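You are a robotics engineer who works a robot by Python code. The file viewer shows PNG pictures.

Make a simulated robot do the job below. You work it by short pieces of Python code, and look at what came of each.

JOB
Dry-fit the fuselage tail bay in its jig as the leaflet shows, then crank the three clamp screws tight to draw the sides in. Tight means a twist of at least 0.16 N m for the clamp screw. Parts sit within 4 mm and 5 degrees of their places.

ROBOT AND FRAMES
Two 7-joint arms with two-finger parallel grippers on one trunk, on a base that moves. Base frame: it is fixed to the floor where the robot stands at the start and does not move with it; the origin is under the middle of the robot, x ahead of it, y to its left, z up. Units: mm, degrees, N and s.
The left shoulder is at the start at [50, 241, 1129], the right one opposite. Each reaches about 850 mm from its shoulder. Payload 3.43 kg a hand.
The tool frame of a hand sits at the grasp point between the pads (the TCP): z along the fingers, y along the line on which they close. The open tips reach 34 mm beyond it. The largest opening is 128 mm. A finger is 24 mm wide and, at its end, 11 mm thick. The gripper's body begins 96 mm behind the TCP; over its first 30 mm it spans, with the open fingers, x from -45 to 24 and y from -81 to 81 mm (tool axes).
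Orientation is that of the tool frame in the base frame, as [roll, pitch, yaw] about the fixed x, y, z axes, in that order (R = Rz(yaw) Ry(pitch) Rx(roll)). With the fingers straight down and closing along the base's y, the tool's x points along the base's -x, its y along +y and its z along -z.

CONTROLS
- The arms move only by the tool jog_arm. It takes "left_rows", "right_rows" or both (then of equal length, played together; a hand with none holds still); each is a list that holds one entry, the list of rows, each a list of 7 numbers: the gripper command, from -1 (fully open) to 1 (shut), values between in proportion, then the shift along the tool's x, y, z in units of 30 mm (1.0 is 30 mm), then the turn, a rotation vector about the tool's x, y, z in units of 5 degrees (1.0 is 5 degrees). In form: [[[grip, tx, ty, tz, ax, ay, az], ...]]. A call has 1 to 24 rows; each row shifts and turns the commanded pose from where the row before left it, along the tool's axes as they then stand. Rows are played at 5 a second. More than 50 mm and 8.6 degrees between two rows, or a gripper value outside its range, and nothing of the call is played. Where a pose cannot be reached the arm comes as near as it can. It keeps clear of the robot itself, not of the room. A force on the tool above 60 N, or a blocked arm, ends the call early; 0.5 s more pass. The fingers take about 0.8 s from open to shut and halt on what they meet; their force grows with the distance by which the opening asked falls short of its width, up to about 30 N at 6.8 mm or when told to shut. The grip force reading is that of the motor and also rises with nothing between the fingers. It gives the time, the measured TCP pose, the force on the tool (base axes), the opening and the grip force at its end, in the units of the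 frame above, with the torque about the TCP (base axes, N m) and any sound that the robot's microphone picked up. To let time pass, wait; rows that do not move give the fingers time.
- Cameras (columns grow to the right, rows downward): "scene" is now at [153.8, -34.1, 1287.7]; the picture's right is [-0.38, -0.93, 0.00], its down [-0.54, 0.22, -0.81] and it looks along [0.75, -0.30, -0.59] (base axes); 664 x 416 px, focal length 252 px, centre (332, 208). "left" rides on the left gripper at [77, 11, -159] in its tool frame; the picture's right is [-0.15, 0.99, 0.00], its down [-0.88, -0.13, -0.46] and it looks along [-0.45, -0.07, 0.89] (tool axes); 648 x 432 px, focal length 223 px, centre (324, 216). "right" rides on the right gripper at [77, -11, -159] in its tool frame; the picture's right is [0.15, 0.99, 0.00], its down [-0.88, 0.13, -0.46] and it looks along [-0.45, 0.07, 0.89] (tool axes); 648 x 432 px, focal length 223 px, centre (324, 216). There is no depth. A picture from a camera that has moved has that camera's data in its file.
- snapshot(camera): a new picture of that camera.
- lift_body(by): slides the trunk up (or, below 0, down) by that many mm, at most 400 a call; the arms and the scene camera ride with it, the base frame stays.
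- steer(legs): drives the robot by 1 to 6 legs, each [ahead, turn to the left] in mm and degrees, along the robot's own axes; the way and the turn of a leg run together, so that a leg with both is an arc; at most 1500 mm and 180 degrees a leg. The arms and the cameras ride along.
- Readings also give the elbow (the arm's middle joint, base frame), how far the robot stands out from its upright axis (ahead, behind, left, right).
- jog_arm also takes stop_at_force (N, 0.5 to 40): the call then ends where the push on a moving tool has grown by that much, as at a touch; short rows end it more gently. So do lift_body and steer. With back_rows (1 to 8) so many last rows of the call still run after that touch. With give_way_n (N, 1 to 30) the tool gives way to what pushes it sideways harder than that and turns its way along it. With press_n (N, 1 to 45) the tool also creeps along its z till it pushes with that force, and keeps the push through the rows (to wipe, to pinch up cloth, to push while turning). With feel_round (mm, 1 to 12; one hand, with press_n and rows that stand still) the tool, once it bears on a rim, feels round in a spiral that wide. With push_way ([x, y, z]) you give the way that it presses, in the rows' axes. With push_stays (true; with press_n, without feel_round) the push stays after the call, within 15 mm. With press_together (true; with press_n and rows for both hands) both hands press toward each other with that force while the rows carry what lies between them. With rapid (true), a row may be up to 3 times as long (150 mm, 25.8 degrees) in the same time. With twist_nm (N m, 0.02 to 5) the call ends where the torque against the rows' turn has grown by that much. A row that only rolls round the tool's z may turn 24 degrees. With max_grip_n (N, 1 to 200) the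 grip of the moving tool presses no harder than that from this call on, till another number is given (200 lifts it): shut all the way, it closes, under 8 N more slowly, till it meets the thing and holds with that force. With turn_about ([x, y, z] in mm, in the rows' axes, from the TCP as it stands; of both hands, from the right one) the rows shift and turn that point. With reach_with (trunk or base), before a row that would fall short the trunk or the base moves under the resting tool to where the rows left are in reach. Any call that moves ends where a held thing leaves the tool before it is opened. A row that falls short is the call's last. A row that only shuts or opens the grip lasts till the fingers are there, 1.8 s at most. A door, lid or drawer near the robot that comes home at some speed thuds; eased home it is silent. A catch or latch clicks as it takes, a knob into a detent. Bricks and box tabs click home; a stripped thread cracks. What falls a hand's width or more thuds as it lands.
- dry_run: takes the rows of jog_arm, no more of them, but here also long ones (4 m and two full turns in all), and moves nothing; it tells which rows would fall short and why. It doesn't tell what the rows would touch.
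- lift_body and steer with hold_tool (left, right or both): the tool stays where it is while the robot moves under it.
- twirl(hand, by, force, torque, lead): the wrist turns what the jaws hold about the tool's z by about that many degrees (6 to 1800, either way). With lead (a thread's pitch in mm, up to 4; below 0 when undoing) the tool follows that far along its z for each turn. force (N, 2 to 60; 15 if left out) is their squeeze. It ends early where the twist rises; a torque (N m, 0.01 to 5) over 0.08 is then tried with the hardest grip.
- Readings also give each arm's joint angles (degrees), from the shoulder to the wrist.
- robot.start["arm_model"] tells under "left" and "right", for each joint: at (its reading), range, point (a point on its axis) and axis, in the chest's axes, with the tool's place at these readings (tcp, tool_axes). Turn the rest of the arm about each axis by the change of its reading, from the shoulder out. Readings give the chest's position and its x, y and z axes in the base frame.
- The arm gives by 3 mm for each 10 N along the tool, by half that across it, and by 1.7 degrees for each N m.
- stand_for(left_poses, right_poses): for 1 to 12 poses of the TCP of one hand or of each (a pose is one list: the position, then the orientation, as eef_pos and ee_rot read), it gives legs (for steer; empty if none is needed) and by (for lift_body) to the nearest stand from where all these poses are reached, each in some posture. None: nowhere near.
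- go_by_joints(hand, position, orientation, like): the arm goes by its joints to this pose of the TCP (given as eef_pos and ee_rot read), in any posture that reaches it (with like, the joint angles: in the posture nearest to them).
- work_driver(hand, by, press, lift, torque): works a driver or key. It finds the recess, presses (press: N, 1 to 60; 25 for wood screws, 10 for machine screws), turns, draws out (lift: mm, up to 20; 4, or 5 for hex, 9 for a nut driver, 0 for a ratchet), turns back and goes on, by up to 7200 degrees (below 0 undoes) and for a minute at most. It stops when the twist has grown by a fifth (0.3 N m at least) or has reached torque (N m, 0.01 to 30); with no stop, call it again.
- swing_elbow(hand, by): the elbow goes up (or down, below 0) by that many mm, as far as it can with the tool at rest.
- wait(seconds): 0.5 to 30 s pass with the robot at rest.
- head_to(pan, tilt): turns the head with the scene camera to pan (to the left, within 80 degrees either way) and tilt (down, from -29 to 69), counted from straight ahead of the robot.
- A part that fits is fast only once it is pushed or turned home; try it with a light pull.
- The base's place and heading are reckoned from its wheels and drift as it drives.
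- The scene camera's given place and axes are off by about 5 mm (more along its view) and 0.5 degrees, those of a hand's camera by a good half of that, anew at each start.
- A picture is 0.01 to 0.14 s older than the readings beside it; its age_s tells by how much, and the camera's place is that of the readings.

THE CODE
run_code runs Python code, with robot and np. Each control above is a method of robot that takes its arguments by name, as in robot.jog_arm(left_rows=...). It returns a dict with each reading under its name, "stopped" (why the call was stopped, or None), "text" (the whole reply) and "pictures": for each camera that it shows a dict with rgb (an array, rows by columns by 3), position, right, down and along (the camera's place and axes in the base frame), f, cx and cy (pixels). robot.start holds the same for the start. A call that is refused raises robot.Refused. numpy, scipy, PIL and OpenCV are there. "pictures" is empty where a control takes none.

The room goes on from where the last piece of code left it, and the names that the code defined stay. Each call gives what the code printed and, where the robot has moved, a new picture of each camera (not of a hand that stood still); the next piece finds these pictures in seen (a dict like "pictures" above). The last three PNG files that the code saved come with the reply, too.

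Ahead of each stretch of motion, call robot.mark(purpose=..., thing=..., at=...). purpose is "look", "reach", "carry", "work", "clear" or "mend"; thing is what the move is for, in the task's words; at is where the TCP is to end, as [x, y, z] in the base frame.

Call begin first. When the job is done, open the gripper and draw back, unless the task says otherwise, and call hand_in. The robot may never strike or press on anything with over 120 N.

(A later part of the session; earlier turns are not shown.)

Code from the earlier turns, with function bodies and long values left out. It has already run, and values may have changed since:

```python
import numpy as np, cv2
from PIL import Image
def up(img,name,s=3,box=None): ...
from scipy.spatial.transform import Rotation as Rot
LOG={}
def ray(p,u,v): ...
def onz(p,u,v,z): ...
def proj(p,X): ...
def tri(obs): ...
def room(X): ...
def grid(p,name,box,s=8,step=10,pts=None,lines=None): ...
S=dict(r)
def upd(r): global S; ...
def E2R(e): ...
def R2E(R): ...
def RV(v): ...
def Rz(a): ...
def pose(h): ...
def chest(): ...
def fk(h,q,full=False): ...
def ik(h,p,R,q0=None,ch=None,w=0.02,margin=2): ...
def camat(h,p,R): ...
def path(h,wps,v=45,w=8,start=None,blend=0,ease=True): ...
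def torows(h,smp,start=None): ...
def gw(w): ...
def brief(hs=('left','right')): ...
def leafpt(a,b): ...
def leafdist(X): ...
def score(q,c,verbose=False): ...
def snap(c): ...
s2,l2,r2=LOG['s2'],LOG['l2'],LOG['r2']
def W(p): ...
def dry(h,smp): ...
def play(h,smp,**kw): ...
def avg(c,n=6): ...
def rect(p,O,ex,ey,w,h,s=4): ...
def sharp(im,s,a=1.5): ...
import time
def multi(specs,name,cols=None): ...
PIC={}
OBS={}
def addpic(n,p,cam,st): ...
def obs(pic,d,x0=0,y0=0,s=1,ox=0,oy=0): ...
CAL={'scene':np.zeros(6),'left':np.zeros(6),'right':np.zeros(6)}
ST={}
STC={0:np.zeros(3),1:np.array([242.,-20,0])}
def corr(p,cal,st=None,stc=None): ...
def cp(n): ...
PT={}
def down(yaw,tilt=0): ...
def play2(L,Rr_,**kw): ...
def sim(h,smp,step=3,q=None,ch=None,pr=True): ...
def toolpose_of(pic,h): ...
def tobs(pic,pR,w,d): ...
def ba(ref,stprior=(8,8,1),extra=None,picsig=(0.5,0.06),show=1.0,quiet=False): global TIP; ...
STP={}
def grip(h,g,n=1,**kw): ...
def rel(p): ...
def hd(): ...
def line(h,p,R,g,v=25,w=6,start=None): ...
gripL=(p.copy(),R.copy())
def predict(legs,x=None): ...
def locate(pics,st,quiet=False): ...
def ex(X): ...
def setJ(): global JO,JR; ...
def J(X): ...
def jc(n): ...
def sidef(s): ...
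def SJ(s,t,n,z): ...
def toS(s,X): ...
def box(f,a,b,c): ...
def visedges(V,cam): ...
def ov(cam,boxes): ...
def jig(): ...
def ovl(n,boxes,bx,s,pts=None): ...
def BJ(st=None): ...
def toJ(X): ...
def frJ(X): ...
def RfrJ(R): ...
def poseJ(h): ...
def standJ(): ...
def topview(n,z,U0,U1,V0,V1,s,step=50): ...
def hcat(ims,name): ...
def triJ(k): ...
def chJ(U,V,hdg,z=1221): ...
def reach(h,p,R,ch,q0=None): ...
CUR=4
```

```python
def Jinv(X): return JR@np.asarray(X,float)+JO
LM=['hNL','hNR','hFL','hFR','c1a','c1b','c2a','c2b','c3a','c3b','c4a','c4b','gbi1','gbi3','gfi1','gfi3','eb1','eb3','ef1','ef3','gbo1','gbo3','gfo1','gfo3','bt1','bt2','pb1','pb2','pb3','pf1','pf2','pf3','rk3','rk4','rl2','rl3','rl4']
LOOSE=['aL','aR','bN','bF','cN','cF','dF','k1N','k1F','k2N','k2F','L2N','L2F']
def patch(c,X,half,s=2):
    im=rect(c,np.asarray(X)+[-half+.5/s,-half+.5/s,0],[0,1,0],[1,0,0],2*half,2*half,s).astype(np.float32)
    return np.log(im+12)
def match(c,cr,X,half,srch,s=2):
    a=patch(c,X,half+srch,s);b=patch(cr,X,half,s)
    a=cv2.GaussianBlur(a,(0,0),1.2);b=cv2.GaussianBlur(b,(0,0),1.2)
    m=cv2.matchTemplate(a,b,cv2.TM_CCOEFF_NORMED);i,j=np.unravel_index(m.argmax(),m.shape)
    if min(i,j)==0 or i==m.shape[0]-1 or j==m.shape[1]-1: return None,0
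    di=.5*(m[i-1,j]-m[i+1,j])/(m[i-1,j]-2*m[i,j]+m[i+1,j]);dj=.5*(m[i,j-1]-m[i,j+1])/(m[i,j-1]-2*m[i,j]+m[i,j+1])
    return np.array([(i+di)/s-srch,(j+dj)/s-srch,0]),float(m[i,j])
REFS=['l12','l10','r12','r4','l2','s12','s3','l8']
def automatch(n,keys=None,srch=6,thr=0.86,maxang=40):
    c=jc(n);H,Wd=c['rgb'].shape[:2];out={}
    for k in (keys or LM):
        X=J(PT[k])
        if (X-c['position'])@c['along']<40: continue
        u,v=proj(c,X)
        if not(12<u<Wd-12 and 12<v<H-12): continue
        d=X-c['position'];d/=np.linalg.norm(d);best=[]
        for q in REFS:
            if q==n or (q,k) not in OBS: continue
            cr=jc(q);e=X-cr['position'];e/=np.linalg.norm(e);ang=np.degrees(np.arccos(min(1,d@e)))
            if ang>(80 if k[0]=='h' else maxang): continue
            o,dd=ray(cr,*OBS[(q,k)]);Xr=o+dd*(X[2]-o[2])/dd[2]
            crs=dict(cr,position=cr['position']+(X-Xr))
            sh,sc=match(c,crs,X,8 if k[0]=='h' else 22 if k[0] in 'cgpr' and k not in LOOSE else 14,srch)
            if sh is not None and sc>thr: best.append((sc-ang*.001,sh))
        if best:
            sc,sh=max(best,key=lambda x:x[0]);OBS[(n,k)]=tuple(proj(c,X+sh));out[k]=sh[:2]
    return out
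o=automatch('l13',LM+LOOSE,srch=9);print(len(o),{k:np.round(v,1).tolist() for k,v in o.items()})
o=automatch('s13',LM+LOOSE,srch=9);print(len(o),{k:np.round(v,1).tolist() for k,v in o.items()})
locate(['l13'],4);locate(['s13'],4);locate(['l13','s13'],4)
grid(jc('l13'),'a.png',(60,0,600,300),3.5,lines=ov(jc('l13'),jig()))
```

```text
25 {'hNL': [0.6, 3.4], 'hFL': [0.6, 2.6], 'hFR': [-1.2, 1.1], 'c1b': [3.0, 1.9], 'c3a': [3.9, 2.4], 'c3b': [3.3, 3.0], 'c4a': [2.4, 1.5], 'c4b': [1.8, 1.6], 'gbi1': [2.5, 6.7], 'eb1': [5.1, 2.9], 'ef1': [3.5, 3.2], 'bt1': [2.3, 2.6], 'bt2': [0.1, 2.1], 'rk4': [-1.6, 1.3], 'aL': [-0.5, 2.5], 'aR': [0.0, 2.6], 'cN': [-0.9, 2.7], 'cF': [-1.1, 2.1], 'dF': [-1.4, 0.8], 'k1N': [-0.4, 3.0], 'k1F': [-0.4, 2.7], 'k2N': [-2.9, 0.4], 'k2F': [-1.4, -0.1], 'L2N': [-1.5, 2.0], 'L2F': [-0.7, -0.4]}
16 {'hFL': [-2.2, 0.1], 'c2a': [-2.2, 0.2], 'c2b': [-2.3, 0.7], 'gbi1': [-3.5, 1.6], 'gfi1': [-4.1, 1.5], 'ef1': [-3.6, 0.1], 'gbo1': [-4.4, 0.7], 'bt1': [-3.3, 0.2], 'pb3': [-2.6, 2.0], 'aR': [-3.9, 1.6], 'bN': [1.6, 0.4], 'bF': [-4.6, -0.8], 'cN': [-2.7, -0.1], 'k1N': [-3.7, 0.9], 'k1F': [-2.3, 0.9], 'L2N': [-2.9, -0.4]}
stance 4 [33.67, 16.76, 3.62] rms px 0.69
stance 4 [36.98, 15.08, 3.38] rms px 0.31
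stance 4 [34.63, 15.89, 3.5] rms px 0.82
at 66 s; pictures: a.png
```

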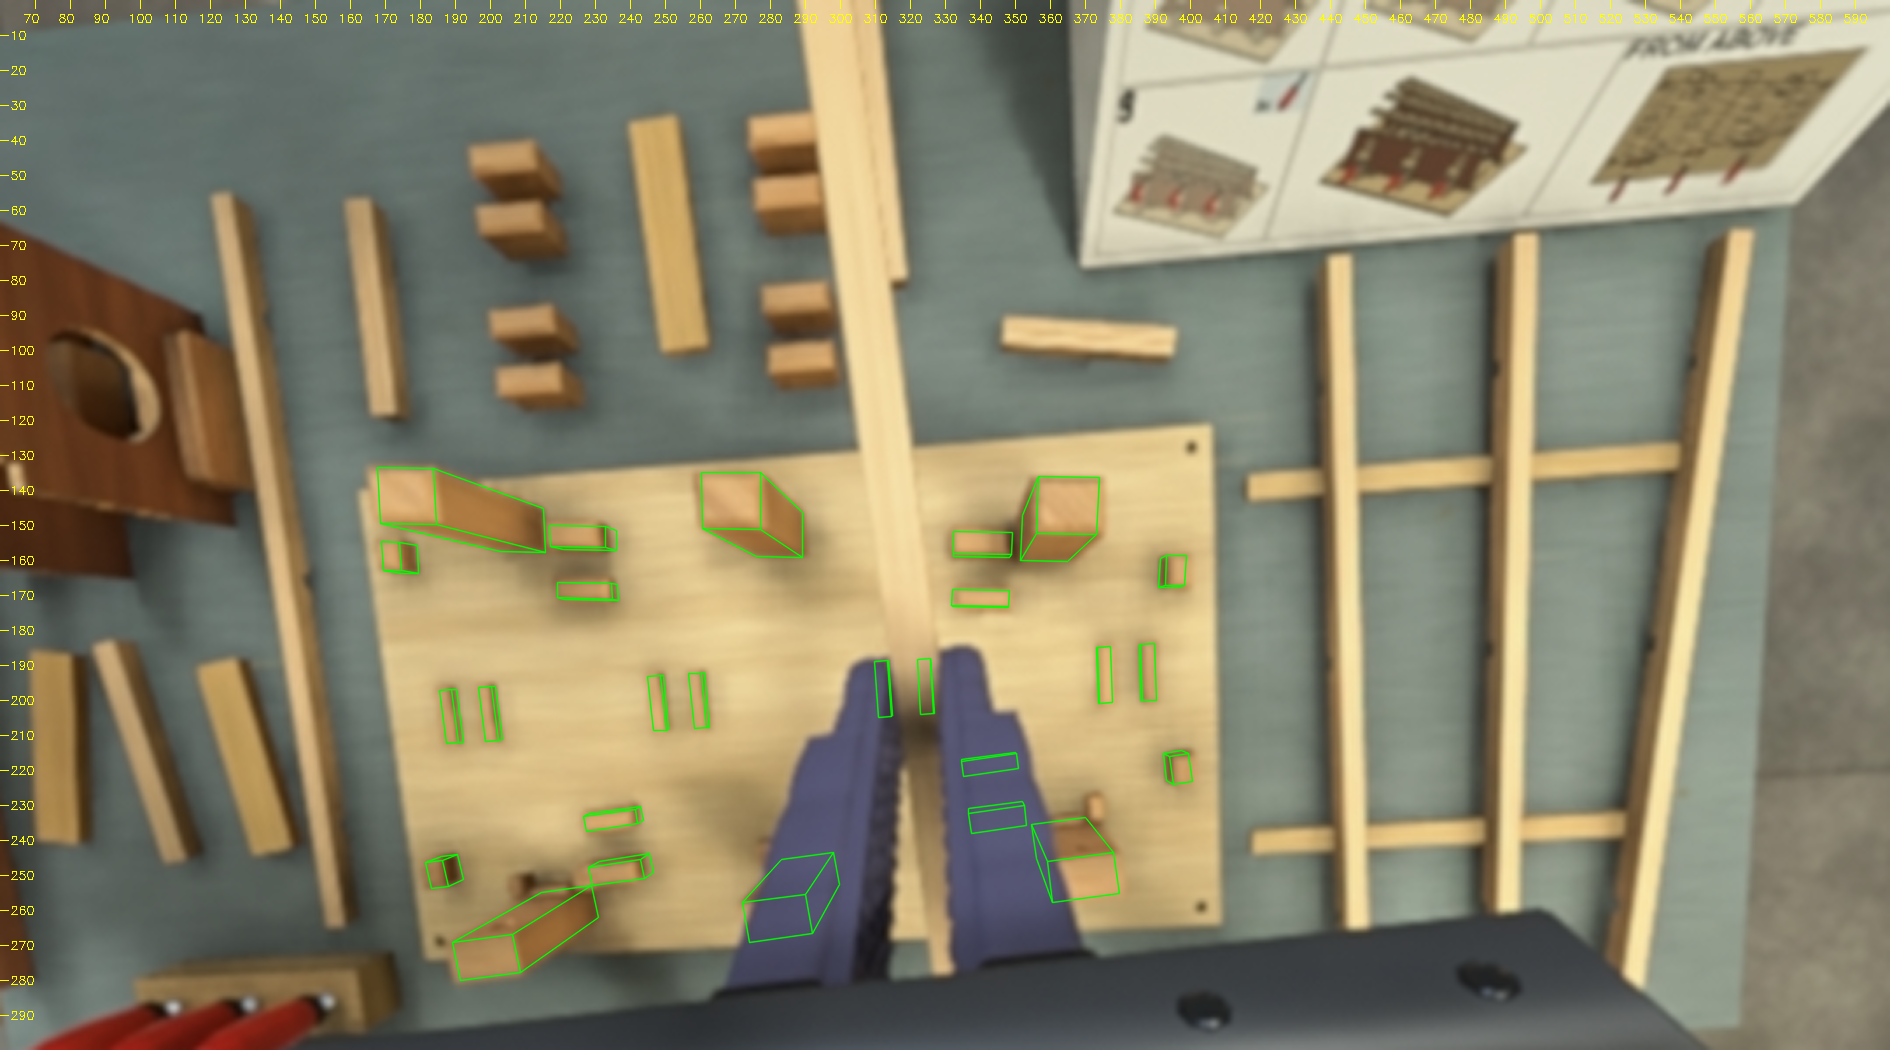

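```python
GOOD=['hNL','hNR','hFL','hFR','bt1','bt2']+LOOSE
for k in list(OBS):
    if k[0]=='l13' and k[1] not in GOOD: del OBS[k]
    if k[0]=='s13' and k[1] in('bN','bF','pb3'): del OBS[k]
t0=time.time();names=ba(1,extra=ex);ZB=setJ();print(ZB,time.time()-t0,standJ())
for k in GOOD: print(k,J(PT[k]),end='; ')
# longeron in the left hand
p,R=gripL
for k in('L1L','L1R'): print(k,R.T@(PT[k]-p))
```

```text
scene [-6.56  2.56  6.95  0.05  0.22 -0.14] +- [0.67 0.8  0.66 0.06 0.06 0.06]
left [ 0.42 -1.95  2.44  0.25 -0.   -0.25] +- [0.24 0.38 0.74 0.05 0.04 0.06]
right [-1.06  0.46 -3.03 -0.25  0.11 -0.16] +- [0.35 0.49 0.81 0.08 0.07 0.07]
{0: array([ 3.68, -1.01, -0.07]), 1: array([0., 0., 0.]), 3: array([34.02, 16.66,  3.42]), 2: array([-0.64, -0.38,  0.01]), 4: array([35.7 , 15.76,  3.52])} tip [11.16  1.   33.3 ] tipres [1.64 0.58 1.05 0.2  0.75 1.35 0.83 1.19 0.33 1.39 0.49 0.28 0.33 0.22
 1.03]
s0 0.26 []; l0 0.44 []; r0 0.69 []; s3 0.42 [('aL', 1.0)]; r3 0.35 []; l2 0.34 []; l3 0.21 []; r4 0.23 []; s7 0.17 []; l8 0.20 []; s12 0.34 []; l12 0.40 []; r12 0.38 []; l10 0.33 []; s13 0.30 []; l13 0.25 []; 
875.9595458500874 16.162699460983276 (array([ 447.6,    0.8, 1222. ]), np.float64(139.03611476581221))
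hNL [-147.4  262.7  876. ]; hNR [-147.6 -262.5  876.1]; hFL [147.4 262.6 875.8]; hFR [ 147.6 -262.9  875.9]; bt1 [108.  299.8 866.9]; bt2 [-123.3  300.7  866.4]; aL [-211.   254.3  874.5]; aR [-225.6  149.7  874.4]; bN [-443.    75.2  874.1]; bF [-261.5   84.2  874.2]; cN [-337.6 -250.1  873.7]; cF [-207.6 -252.   873.8]; dF [  80.8 -449.   873.7]; k1N [-368.6  -58.7  869.4]; k1F [-233.9  -52.3  869.2]; k2N [ -55.2 -399.5  869.4]; k2F [  78.  -380.3  869.5]; L2N [-348.  -338.6  873.3]; L2F [ 134.4 -338.6  873.5]; L1L [-207.5   -0.6  -48.2]
L1R [243.8   2.  114.2]
at 66 s; pictures: none, as the robot has not moved
```

```python
def pathJ(h,wps,v=40,w=7,blend=1.5,ease=True,start=None):
    w2=[(frJ(p),RfrJ(R),g) for p,R,g in wps]
    st=None if start is None else (frJ(start[0]),RfrJ(start[1]))
    smp=path(h,w2,v=v,w=w,blend=blend,ease=ease,start=st)
    # grip steps instead of ramps
    p0,R0=st if st is not None else pose(h)
    Ps=[p0]+[x[0] for x in w2];Rs=[R0]+[x[1] for x in w2]
    L=[max(np.linalg.norm(Ps[i+1]-Ps[i])/v,np.degrees(Rot.from_matrix(Rs[i].T@Rs[i+1]).magnitude())/w,1e-3) for i in range(len(wps))]
    s=np.cumsum(L)/sum(L);n=len(smp)
    return [(p,R,w2[min(int(np.searchsorted(s,(i+.5)/n)),len(w2)-1)][2]) for i,(p,R,_) in enumerate(smp)]
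def showJ(hs=('left',)):
    print('t',S['t'],'stopped:',S['stopped'])
    for h in hs:
        p,R=poseJ(h);print(' ',h,'J',p,R2E(R),'F',BJ()[0]@np.array(S[h+'_wrist_force']),'T',np.round(BJ()[0]@np.array(S[h+'_ft_torque']),2).tolist(),'w',S[h+'_width'],S[h+'_grip_force'],'q',np.round(S[h+'_joint angles']).astype(int).tolist(),'elb',toJ(S[h+'_elbow']))
    for l in S['text'].split('\n'):
        if not (l.startswith(('left_','right_','t:','trunk tr','robot x','stands out','chest','head pan')) or 'joints allow' in l): print('  |',l)
def mark(purpose,thing,pJ): robot.mark(purpose=purpose,thing=thing,at=[round(float(x),1) for x in frJ(pJ)])
def go(h,smp,check=True,**kw):
    if check:
        for i in range(0,min(len(smp),24),24):
            t=robot.dry_run(**{h+'_rows':[torows(h,smp[:24])]})['text']
            if 'every row' not in t: print('NOT PLAYED:',t);return False
    play(h,smp,**kw);return S['stopped'] is None
Rs=down(180.2,20);ps=np.array([26,320,904.7])
mark("carry","longeron",ps)
go('left',pathJ('left',[(ps+[0,-15,130],Rs,1),(ps+[0,0,14],Rs,1)]));showJ()
LOG['l14']=avg('left',4);addpic('l14',LOG['l14'],'left',4)
```

```text
t 68.9 stopped: None
  left J [ 25.6 321.7 918.4] [-179.8  -19.7 -179.9] F [-0.6 -0.1  0.4] T [-0.04, -0.01, 0.0] w 11.1 30.2 q [106, -2, -128, 78, -84, 66, 118] elb [  43.5   72.3 1292.4]
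  | the trunk leant on something, up to 5 N
at 69 s; pictures: scene, left
```

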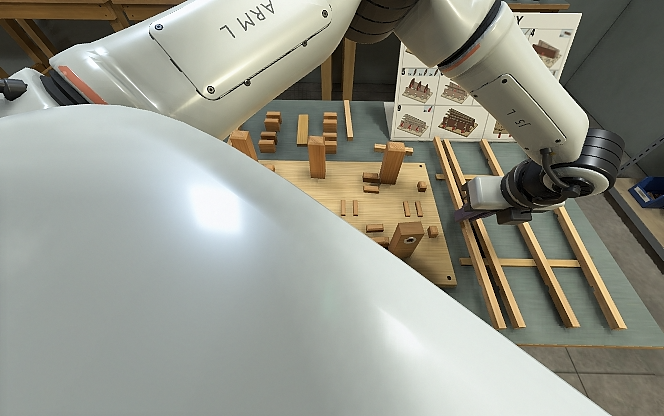

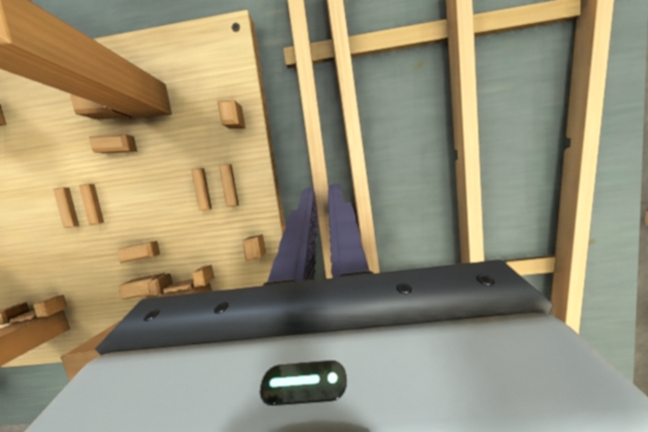

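```python
print(S['text'])
r=upd(robot.wait(seconds=0.5));showJ();print(standJ())
c=jc('s13');print(onz(c,530,346,860),onz(c,655,347,860));c=jc('s12');print(onz(c,400,326.5,860),onz(c,270,380.5,860))
c=jc('l13');print(onz(c,520,296,860),onz(c,30,311,860))
multi([(LOG['l7'],(270,90,450,280),5),(LOG['r13'],(160,0,450,130),3)],'a.png')
```

```text
t: 68.9
left_eef_pos: [981.3, 34.6, 918.4]
left_ee_rot: [-179.8, -19.7, 168.0]
left_wrist_force: [-0.6, 0.0, 0.4]
left_ft_torque: [-0.04, 0.0, 0.0]
left_width: 11.1
left_grip_force: 30.2
left_joint angles: [105.5, -2.3, -127.8, 78.2, -83.6, 65.9, 118.4]
left_elbow: [946.4, -213.0, 1292.4]
right_eef_pos: [1465.3, 162.3, 1313.0]
right_ee_rot: [179.8, 0.1, -143.3]
right_wrist_force: [-0.2, -0.3, -2.4]
right_ft_torque: [0.06, -0.04, -0.03]
right_width: 3.8
right_grip_force: 29.9
right_joint angles: [4.1, 139.5, 10.1, 85.0, -40.3, 104.3, -85.3]
right_elbow: [1647.3, -61.8, 1458.0]
left joints allow a turn about the tool's z of: [290.0, -60.0]
the trunk leant on something, up to 5 N
trunk travel left (down, up): [-392.0, 9.0]
robot x, y, heading: [1322.4, -367.8, 126.9]
stands out: [567.0, 280.0, 300.0, 505.0]
chest position: [1326.6, -367.6, 1222.3]
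chest axes: [[-0.6008, 0.7994, -0.0001], [-0.7994, -0.6008, 0.0002], [0.0001, 0.0002, 1.0]]
head pan, tilt: [42.0, 55.0]
t 69.4 stopped: None
  left J [ 25.9 321.5 919.5] [-179.8  -19.7 -179.8] F [ 0.1 -0.5 -1.3] T [-0.0, 0.01, -0.01] w 11.1 30.0 q [106, -2, -128, 78, -84, 66, 118] elb [  43.5   72.3 1292.4]
(array([ 447.6,    0.8, 1222.3]), np.float64(139.03611476581221))
[258.3 377.2 860. ] [255.9 590.2 860. ]
[253.5 226.6 860. ] [255.5 -28.7 860. ]
[258.7 540.8 860. ] [ 250.7 -725.4  860. ]
at 69 s; pictures: scene, a.png
```

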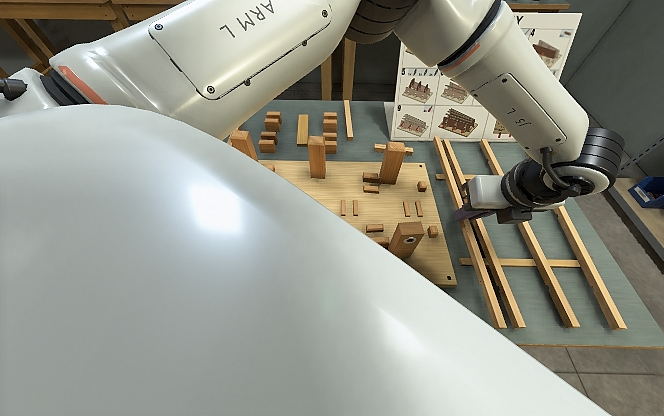

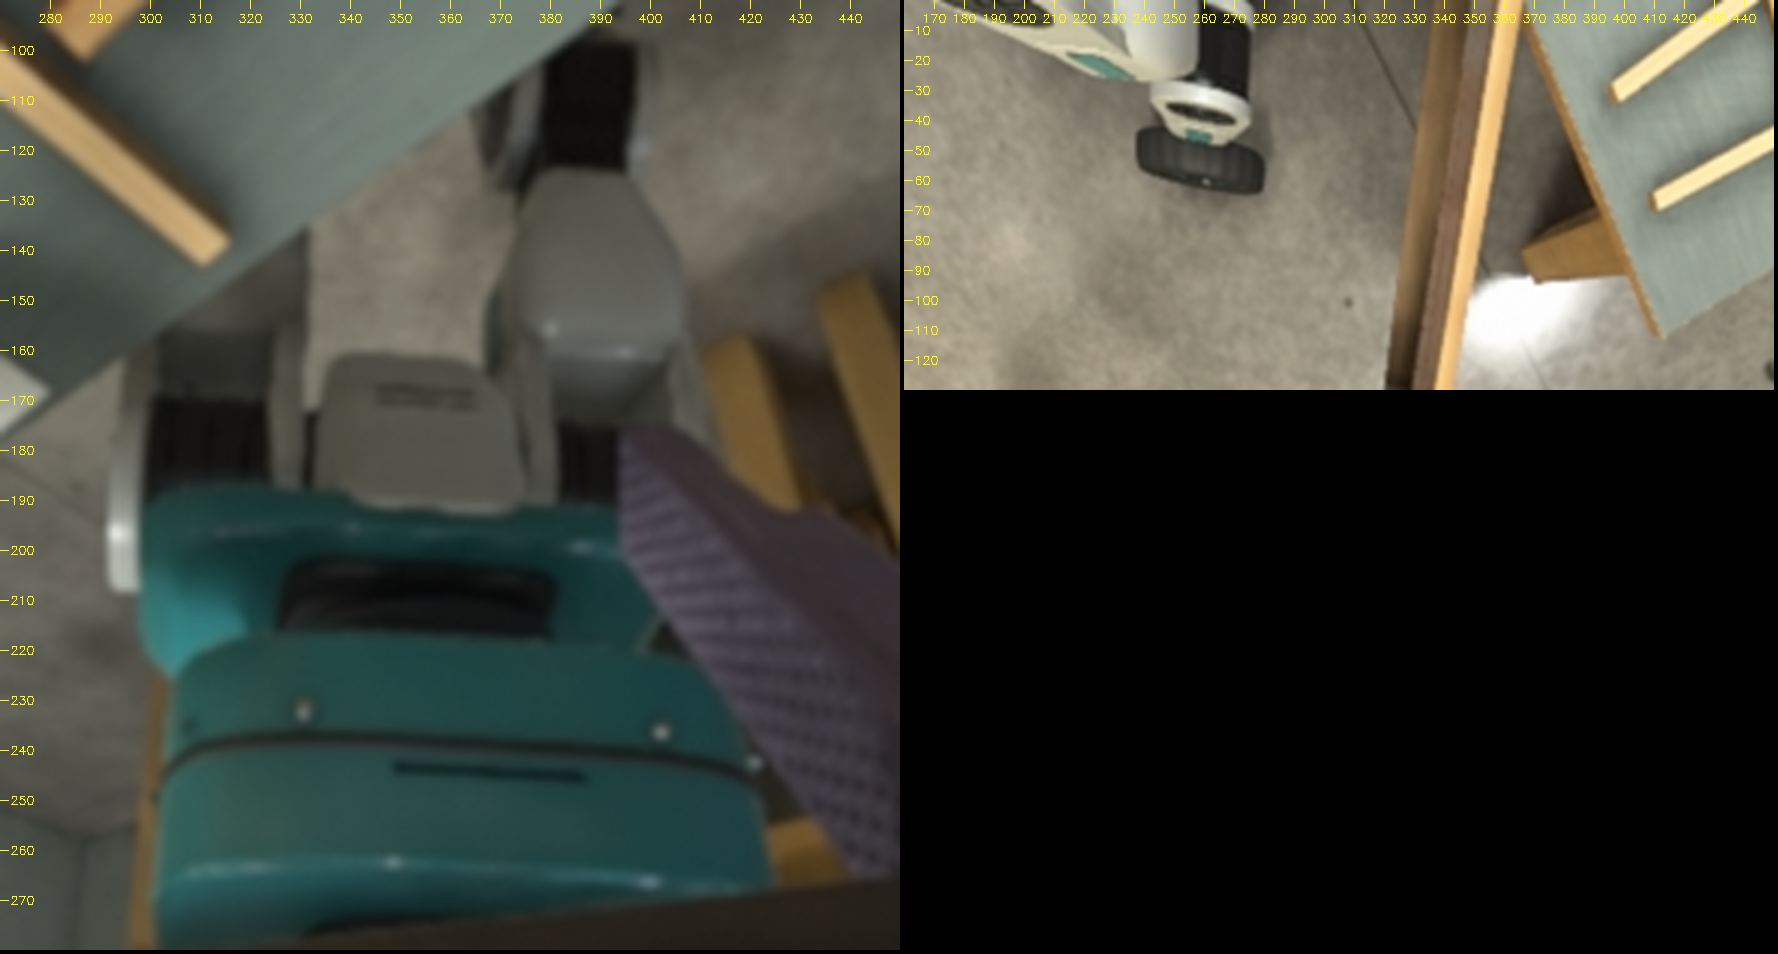

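```python
def inrobot(p,c,hdg):
    Q=Rz(-hdg);c=np.array([c[0],c[1],0])
    return dict(p,position=Q@(p['position']-c),right=Q@p['right'],down=Q@p['down'],along=Q@p['along'])
a=inrobot(corr(LOG['l7'],CAL['left']),[239.5,-16],-54.3);b=inrobot(corr(r2,CAL['right']),[242.2,-19.9],-9.6)
def onx(p,u,v,x):
    o,d=ray(p,u,v);return o+d*(x-o[0])/d[0]
def ony(p,u,v,y):
    o,d=ray(p,u,v);return o+d*(y-o[1])/d[1]
print('screws',tri([(a,402.3,236.4),(b,504.5,109)]),tri([(a,420.8,242.4),(b,483,89.5)]),tri([(a,330.6,232.2),(b,589.5,124)]))
for x in(-40,0,40,80): print(x,'disc',onx(a,291.5,198,x),'pelvis',onx(a,298,205,x),onx(a,310,188,x),'thigh',onx(a,295,165,x),onx(a,407,150,x))
for y in(-150,-175,-200): print(y,ony(b,431,55,y),ony(b,440,69,y),ony(b,410,44,y),ony(b,416,53,y),ony(b,390,75,y),ony(b,400,83,y))
```

```text
screws (array([ 137.9,  -77.6, 1018.9]), [1.19480200124831, 1.194802001248403]) (array([ 117.2, -127.4, 1020. ]), [1.4588526484259163, 1.4588526484260114]) (array([ 137.2,   78.3, 1018.9]), [1.18330523537137, 1.1833052353714284])
-40 disc [-40.  193.2 798.2] pelvis [-40.  169.2 825. ] [-40.  134.8 749.6] thigh [-40.  196.9 644.4] [ -40.  -249.6  511. ]
0 disc [  0.  188.  828.7] pelvis [  0.  165.6 853.6] [  0.  133.5 783.4] thigh [  0.  191.4 685.2] [   0.  -225.   560.8]
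40 disc [ 40.  182.8 859.2] pelvis [ 40.  162.  882.3] [ 40.  132.2 817.1] thigh [ 40.  185.9 726.1] [  40.  -200.4  610.7]
80 disc [ 80.  177.5 889.6] pelvis [ 80.  158.4 911. ] [ 80.  130.9 850.9] thigh [ 80.  180.5 766.9] [  80.  -175.8  660.5]
-150 [  42.9 -150.   813.3] [  77.8 -150.   887.1] [ -12.8 -150.   620. ] [  21.5 -150.   700. ] [  51.9 -150.   467.1] [  86.9 -150.   624.5]
-175 [  57.  -175.   881.7] [  88.  -175.   947.4] [   7.5 -175.   709.8] [  37.9 -175.   781. ] [  65.  -175.   573.9] [  96.2 -175.   713.8]
-200 [  71.1 -200.   950.2] [  98.3 -200.  1007.7] [  27.7 -200.   799.7] [  54.4 -200.   862. ] [  78.1 -200.   680.6] [ 105.4 -200.   803.2]
at 69 s; pictures: none, as the robot has not moved
```

```python
def lineJ(h,p,R,g,v=25,w=6,start=None):
    st=None if start is None else (frJ(start[0]),RfrJ(start[1]))
    return [(a,b,g) for a,b,_ in path(h,[(frJ(p),RfrJ(R),g)],v=v,w=w,start=st,ease=False)]
play('left',lineJ('left',ps+[0,0,-3],Rs,1,v=2.5),stop_at_force=2.5);showJ()
```

```text
t 71.5 stopped: stopped in row 8 (left hand): the force on the tool changed by as much as was asked; the commanded pose now lies on the row's line, as far along as the tool got
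  left J [ 26.8 319.8 906. ] [ 179.7  -20.  -180. ] F [ 0.2 -0.1  0.5] T [0.0, -0.07, -0.02] w 11.1 30.4 q [103, -1, -126, 78, -87, 66, 120] elb [  37.5   69.  1278.9]
  | stopped in row 8 (left hand): the force on the tool changed by as much as was asked; the commanded pose now lies on the row's line, as far along as the tool got
at 72 s; pictures: scene, left
```

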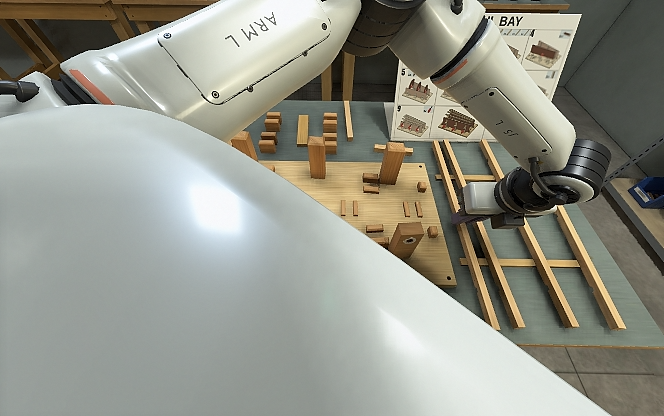

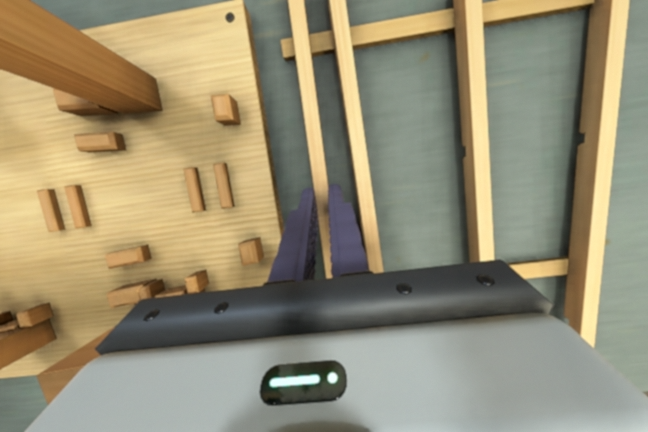

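```python
mark("clear","longeron",[10,150,1120])
grip('left',gw(26))
LOG['l15']=avg('left');addpic('l15',LOG['l15'],'left',4);poseL15=poseJ('left')
p,R=poseJ('left')
go('left',pathJ('left',[(p+[4,0,50],R,gw(26)),(p+[-5,-30,170],down(180,14),gw(40)),([-10,60,1110],down(180,5),gw(40))]));showJ()
upd(robot.head_to(pan=22,tilt=48));showJ()
mark("reach","back side",[-42,-592,1003])
upd(robot.steer(legs=[[-20,0]]));showJ()
STC[5]=STC[3].copy();ST[5]=ST[4].copy();STP[5]=(60,60,4);CUR=5;print(standJ())
LOG['l16']=avg('left');addpic('l16',LOG['l16'],'left',5)
```

```text
t 75.0 stopped: None
  left J [  -7.6   60.6 1107.1] [ 179.7   -5.  -180. ] F [-0.1  0.4 -0.1] T [-0.02, -0.01, 0.01] w 40.2 0.2 q [134, 56, -118, 120, -70, 87, 99] elb [ -17.5 -240.3 1346.6]
  | the trunk leant on something, up to 4 N
t 76.2 stopped: None
  left J [  -7.7   61.1 1107.2] [179.8  -5.1 179.9] F [0.2 0.1 0.6] T [0.03, 0.03, -0.01] w 40.2 0.1 q [134, 55, -118, 120, -70, 87, 99] elb [ -17.7 -243.1 1351.3]
t 77.3 stopped: None
  left J [   7.    48.2 1108.8] [179.8  -5.1 179.9] F [-0.3  0.3 -0.2] T [0.06, 0.01, -0.02] w 40.2 0.1 q [134, 55, -118, 120, -70, 87, 99] elb [  -4.5 -252.8 1350.2]
(array([ 461.6,  -13.4, 1223.3]), np.float64(139.0235114920534))
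at 77 s; pictures: scene, right, left
```

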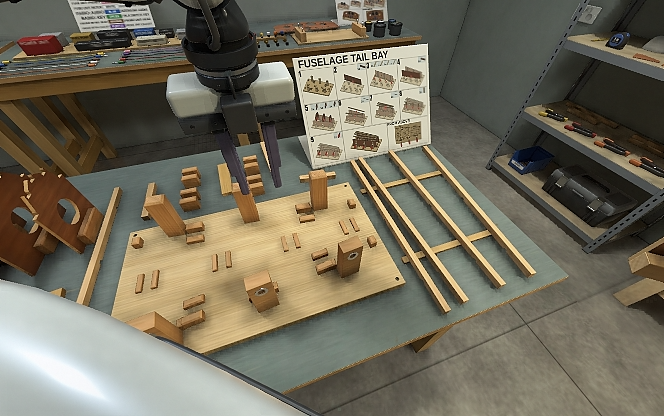

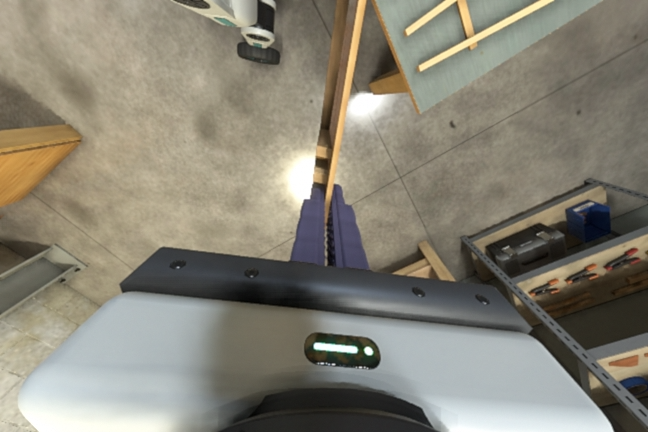

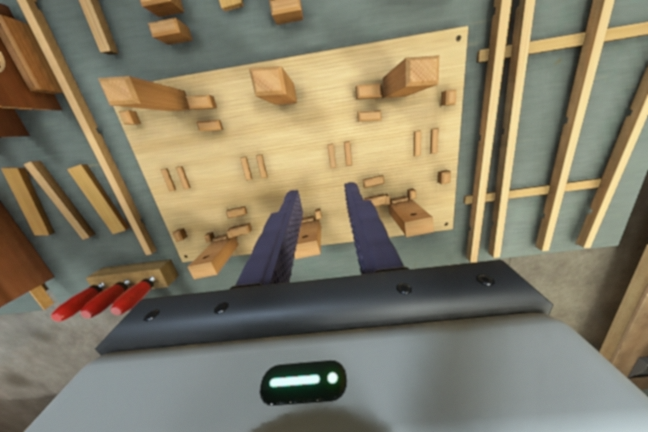

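```python
LOG['s16']=avg('scene');addpic('s16',LOG['s16'],'scene',5)
REFS+=['l13','s13']
for n in('l16','l15','l14'):
    o=automatch(n,GOOD,srch=6);print(n,{k:np.round(v,1).tolist() for k,v in o.items()})
o=automatch('s16',LM+LOOSE,srch=6,maxang=25);print('s16',{k:np.round(v,1).tolist() for k,v in o.items()})
locate(['l16'],5);locate(['s16'],5);locate(['l16','s16'],5)
B=jig()
multi([ovl('l15',B,(0,0,300,380),4),ovl('l16',B,(170,165,460,285),6)],'a.png')
```

```text
l16 {'hNL': [0.6, 1.7], 'hFL': [0.4, 1.6], 'hFR': [0.7, 1.1], 'cF': [0.7, 0.8], 'dF': [0.9, 1.0], 'k2N': [0.6, -0.1], 'k2F': [0.6, 0.1], 'L2F': [0.7, 0.4]}
l15 {'hNL': [0.3, -1.2]}
l14 {'hNL': [0.5, 0.2]}
s16 {'hNL': [-0.5, -1.1], 'hNR': [-0.7, -1.4], 'hFL': [-0.9, -1.2], 'c2a': [-0.6, -1.7], 'c2b': [-1.0, -1.2], 'c3a': [0.0, -1.4], 'c3b': [-0.3, -0.4], 'c4a': [-0.6, -0.8], 'c4b': [-0.4, -0.2], 'gbi1': [-1.4, -0.7], 'gbi3': [-2.5, -0.7], 'gfi1': [-1.9, -0.2], 'gfi3': [-1.6, -0.8], 'eb1': [-2.5, 0.1], 'eb3': [-2.1, -0.9], 'ef1': [-1.9, -0.8], 'gbo1': [-2.2, -1.0], 'gbo3': [-3.0, -0.6], 'gfo1': [-2.4, -0.8], 'gfo3': [-2.0, -0.5], 'pf2': [-0.5, -0.5], 'aL': [-0.6, -1.0], 'aR': [-2.5, 0.0], 'cN': [-0.7, -2.1], 'cF': [-3.0, -0.2], 'k1F': [-0.8, -2.2], 'L2N': [-1.7, -2.3]}
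stance 5 [35.05, 14.83, 3.51] rms px 0.25
stance 5 [37.08, 15.82, 3.47] rms px 0.29
stance 5 [36.15, 14.68, 3.39] rms px 0.47
at 77 s; pictures: none, as the robot has not moved
```

View /workdir/runs/start0/a.png

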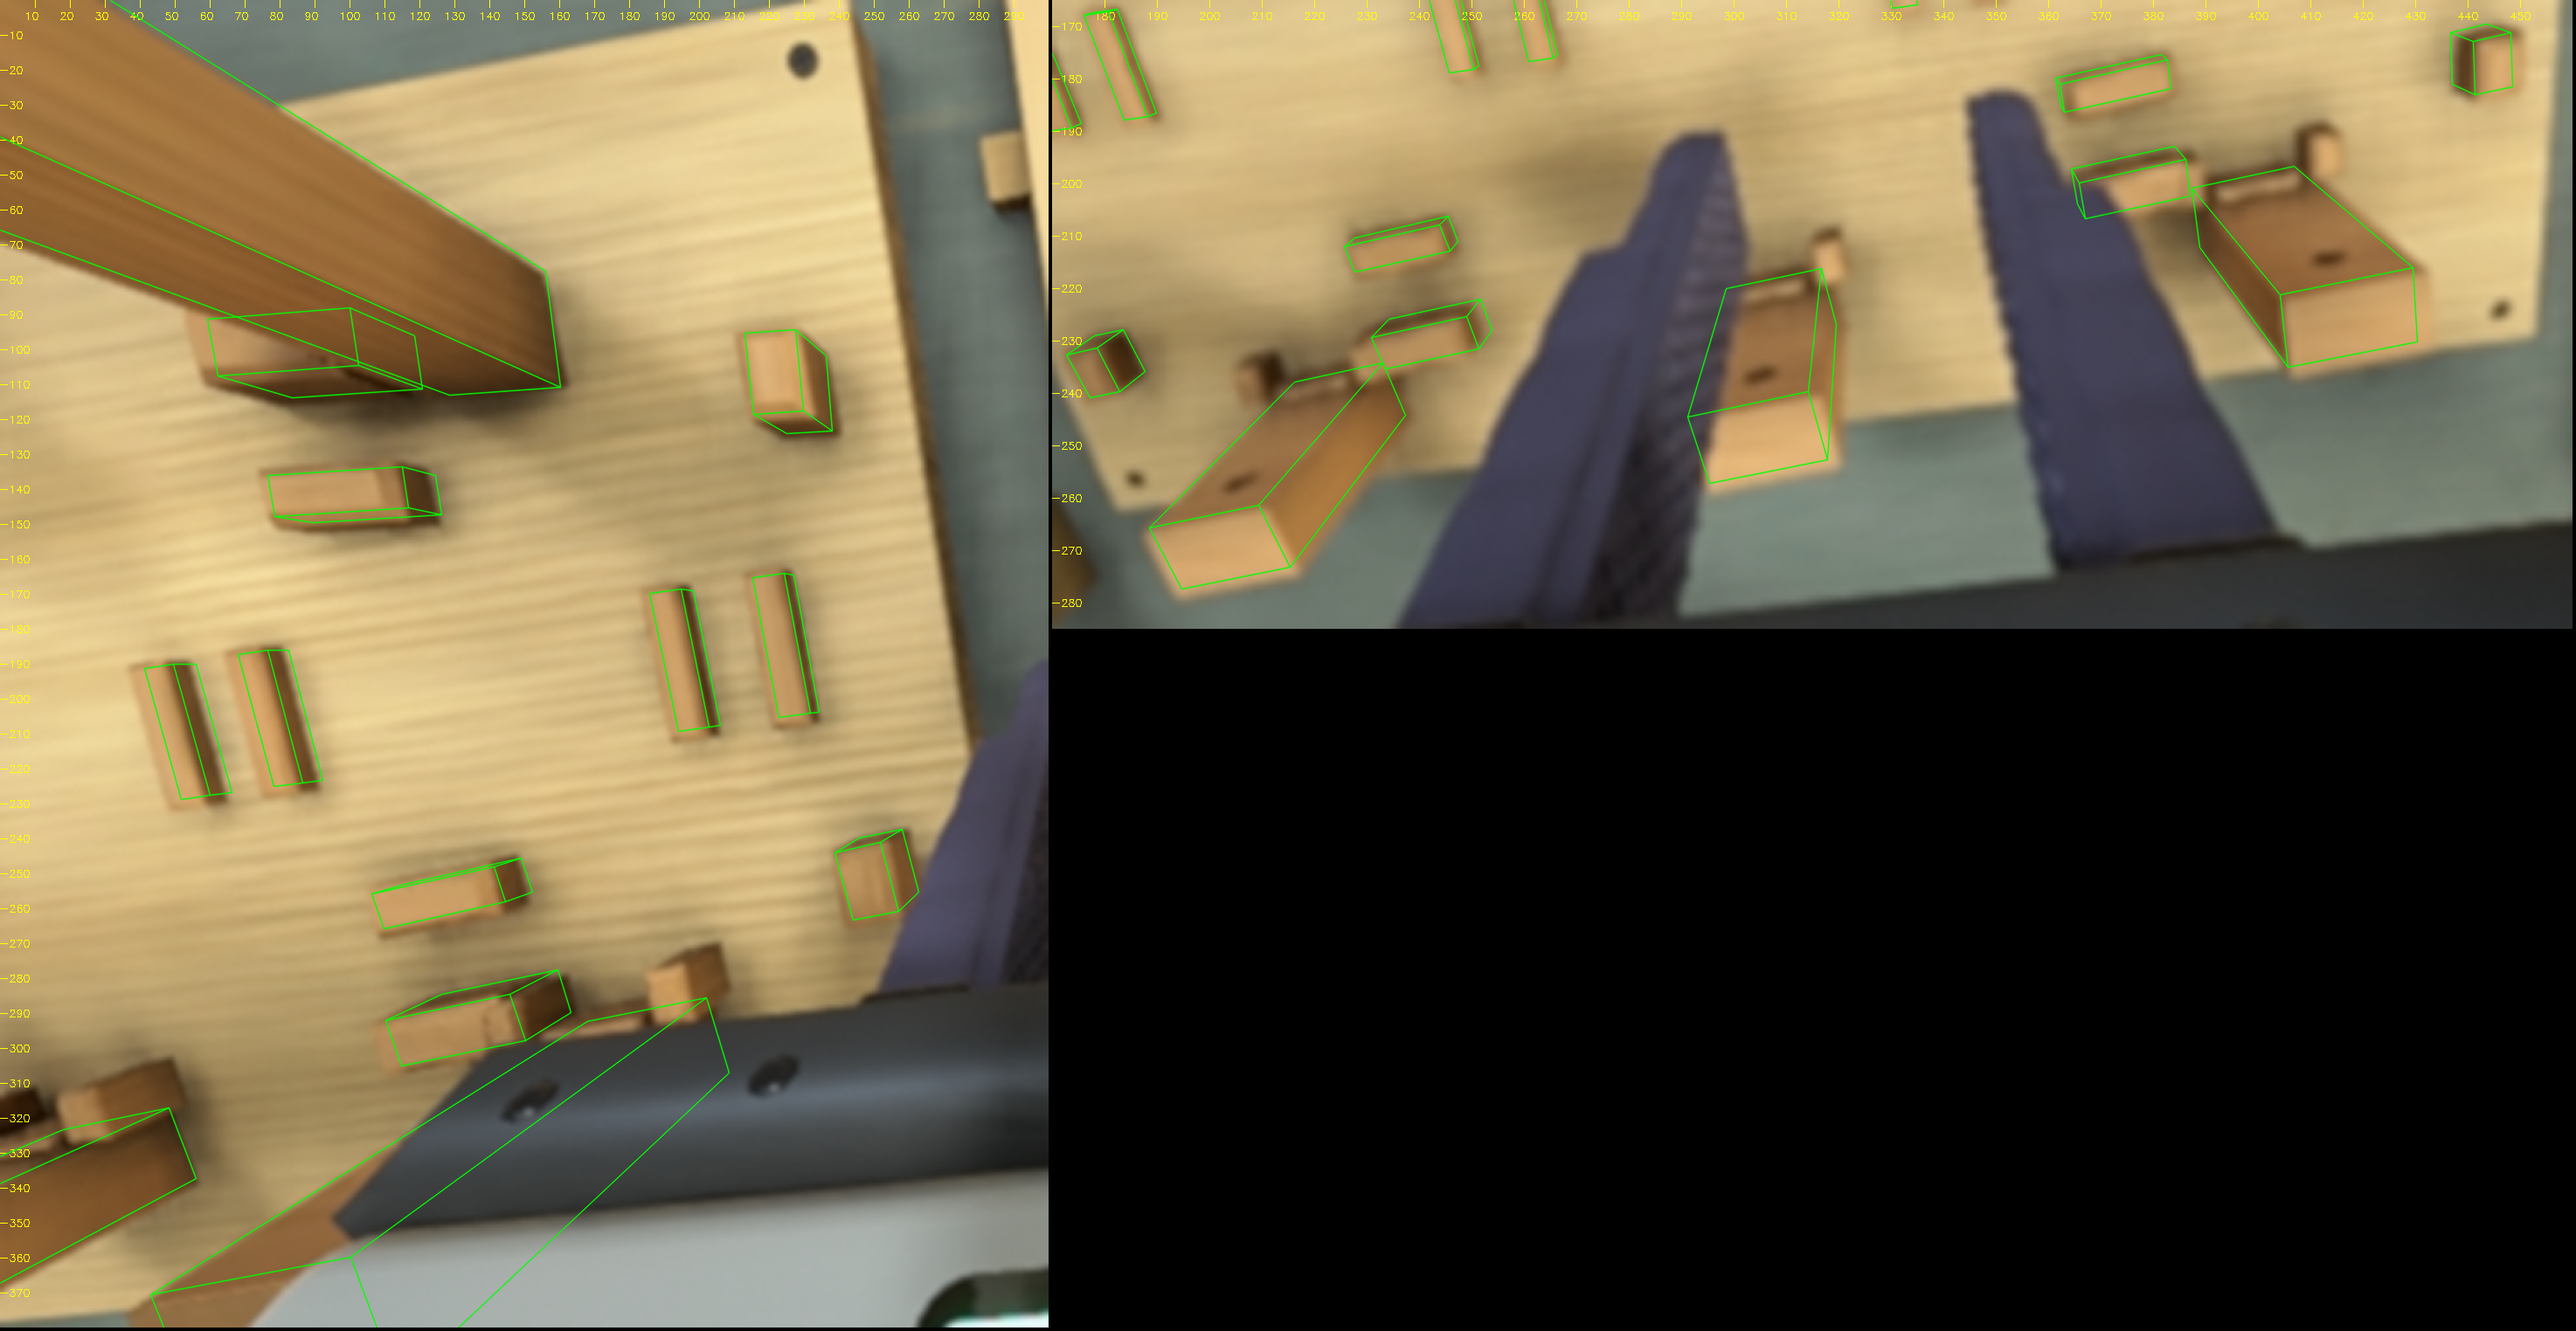

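```python
locate(['l16'],5)
def simJ(h,smp,step=3,q=None,pr=True):
    q=q if q is not None else S[h+'_joint angles'];out=[]
    for i,(p,R,g) in enumerate(smp):
        q,e,pts=ik(h,p,R,q);pts=np.array([toJ(x) for x in pts]);out.append((q,e,pts))
        if pr and (i%step==0 or i==len(smp)-1 or e>1): print(i,np.round(q).astype(int),round(e,1),'tcp',np.round(toJ(p)),'elb',np.round(pts[3]))
    return out
gB=np.array([-42,-592.1,1002.5])
for yaw,g0,t0_ in((180,-42,25),(0,-106,-39)):
    print('yaw',yaw)
    gB[0]=g0;pl=SJ(-1,t0_,85,142.5)
    wp=[([0,-250,1130],down(180 if yaw==180 else 110),0),(gB+[0,0,100],down(yaw),0),(gB,down(yaw),0)]
    s1_=pathJ('left',wp);o=simJ('left',s1_,5)
    s2_=pathJ('left',[(gB+[0,0,195],down(yaw),0),(pl+[0,0,160],down(yaw+85),0),(pl,down(yaw+85),0)],start=(gB,down(yaw)))
    o=simJ('left',s2_,5,q=o[-1][0])
```

```text
stance 5 [35.05, 14.83, 3.51] rms px 0.25
yaw 180
0 [ 136   59 -118  123  -69   90   98] 0.0 tcp [   6.   26. 1110.] elb [   0. -275. 1342.]
5 [ 90 102 -58 131 -70 113  74] 0.0 tcp [   2. -169. 1124.] elb [ 100. -426. 1234.]
10 [ 89 129 -64 113 -78 113  27] 0.0 tcp [ -14. -364. 1121.] elb [ 239. -473. 1236.]
15 [ 85 129 -69  76 -92 108 -12] 0.0 tcp [ -37. -554. 1102.] elb [ 237. -472. 1245.]
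19 [ 94 129 -86  68 -94  95 -20] 0.0 tcp [ -42. -592. 1002.] elb [ 233. -472. 1213.]
0 [ 91 128 -82  68 -94  98 -20] 0.0 tcp [ -42. -592. 1024.] elb [ 231. -472. 1221.]
5 [ 66 127 -51  62 -85 113 -15] 0.0 tcp [ -44. -562. 1189.] elb [ 212. -458. 1306.]
10 [ 62 127 -44  96 -70 110  50] 0.0 tcp [ -60. -374. 1191.] elb [ 209. -454. 1319.]
15 [ 26 117  -8 107 -60 100 109] 0.0 tcp [ -75. -178. 1185.] elb [ 117. -401. 1358.]
20 [-18 142  18  97 -42  78 143] 0.0 tcp [ -90.    8. 1169.] elb [  71. -241. 1453.]
25 [-36 144  15 104 -49  54 151] 0.0 tcp [ -92.   32. 1018.] elb [  25. -191. 1418.]
yaw 0
0 [ 135   58 -118  122  -70   89   95] 0.0 tcp [   6.   31. 1110.] elb [  -1. -270. 1344.]
5 [ 145   91 -114  131  -71  112   47] 0.0 tcp [   3. -113. 1120.] elb [  50. -388. 1231.]
10 [ 87 117 -58 125 -71 113 -19] 0.0 tcp [  -4. -253. 1128.] elb [ 176. -461. 1241.]
15 [ 88 126 -64 110 -80 113 -78] 0.0 tcp [ -35. -362. 1121.] elb [ 219. -471. 1237.]
20 [  87  125  -66   88  -89  111 -135] 0.0 tcp [ -67. -468. 1113.] elb [ 213. -469. 1240.]
24 [  76  123  -67   72  -90  101 -170] 24.9 tcp [ -94. -552. 1106.] elb [ 201. -464. 1268.]
25 [  73  125  -69   75  -90   95 -170] 48.1 tcp [-100. -571. 1100.] elb [ 208. -464. 1279.]
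26 [  69  127  -73   79  -90   88 -170] 65.0 tcp [-104. -584. 1084.] elb [ 213. -463. 1289.]
27 [  69  126  -77   79  -90   83 -170] 65.8 tcp [-106. -591. 1058.] elb [ 211. -463. 1288.]
28 [  70  125  -84   79  -90   77 -170] 63.1 tcp [-106. -592. 1020.] elb [ 207. -463. 1282.]
29 [  70  125  -87   79  -90   75 -170] 61.9 tcp [-106. -592. 1002.] elb [ 205. -463. 1279.]
0 [  70  126  -83   79  -90   78 -170] 63.5 tcp [-106. -592. 1024.] elb [ 208. -463. 1283.]
1 [  69  126  -76   78  -90   84 -170] 66.7 tcp [-106. -592. 1064.] elb [ 211. -462. 1289.]
2 [  67  127  -69   77  -90   89 -170] 70.3 tcp [-106. -592. 1104.] elb [ 212. -461. 1295.]
3 [  66  127  -62   75  -90   95 -170] 74.1 tcp [-106. -591. 1143.] elb [ 210. -459. 1302.]
4 [  65  126  -56   74  -90  100 -170] 73.4 tcp [-106. -582. 1173.] elb [ 206. -457. 1306.]
5 [  65  124  -50   71  -90  106 -170] 57.1 tcp [-106. -560. 1190.] elb [ 195. -456. 1303.]
6 [  65  120  -45   68  -90  113 -170] 28.7 tcp [-105. -526. 1195.] elb [ 177. -452. 1297.]
10 [  57  119  -39   88  -75  112 -126] 0.0 tcp [-103. -367. 1190.] elb [ 164. -444. 1310.]
15 [ 17 113   1 102 -64 102 -63] 0.0 tcp [-100. -168. 1183.] elb [  91. -389. 1348.]
20 [-18 131  16 104 -53  76 -33] 0.0 tcp [ -98.  -31. 1116.] elb [  52. -284. 1415.]
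23 [-28 129  12 109 -61  61 -29] 0.0 tcp [ -98.  -31. 1018.] elb [  25. -270. 1389.]
at 77 s; pictures: none, as the robot has not moved
```

```python
gB=np.array([-42,-592.1,1002.5]);RB=down(180.05)
go('left',pathJ('left',[([0,-250,1120],down(180),gw(40)),(gB+[0,20,100],RB,gw(40)),(gB+[0,0,62],RB,gw(40))]));showJ()
LOG['l17']=avg('left');addpic('l17',LOG['l17'],'left',5)
o=automatch('l17',GOOD,srch=5);print({k:np.round(v,1).tolist() for k,v in o.items()})
c=jc('l17');p,R=poseJ('left')
grid(c,'a.png',(230,0,420,290),4,pts=[[-74.2+s*10,-600.5,993] for s in(-1,1)]+[[-244.8+s*10,-600.5,993] for s in(-1,1)],lines=[([-313,-592.1,1008],[0,-592.1,1008])])
grid(c,'b.png',(350,0,648,290),5)
```

```text
t 81.9 stopped: None
  left J [ -39.  -592.9 1060.7] [179.8  -0.2 179.8] F [-0.7 -0.7 -0.3] T [-0.01, 0.04, 0.01] w 40.2 0.1 q [78, 129, -77, 66, -84, 96, -21] elb [ 230.4 -468.6 1266.5]
{'hNR': [-1.2, 2.4], 'hFR': [-1.6, 3.5]}
at 82 s; pictures: scene, left, a.png, b.png
```

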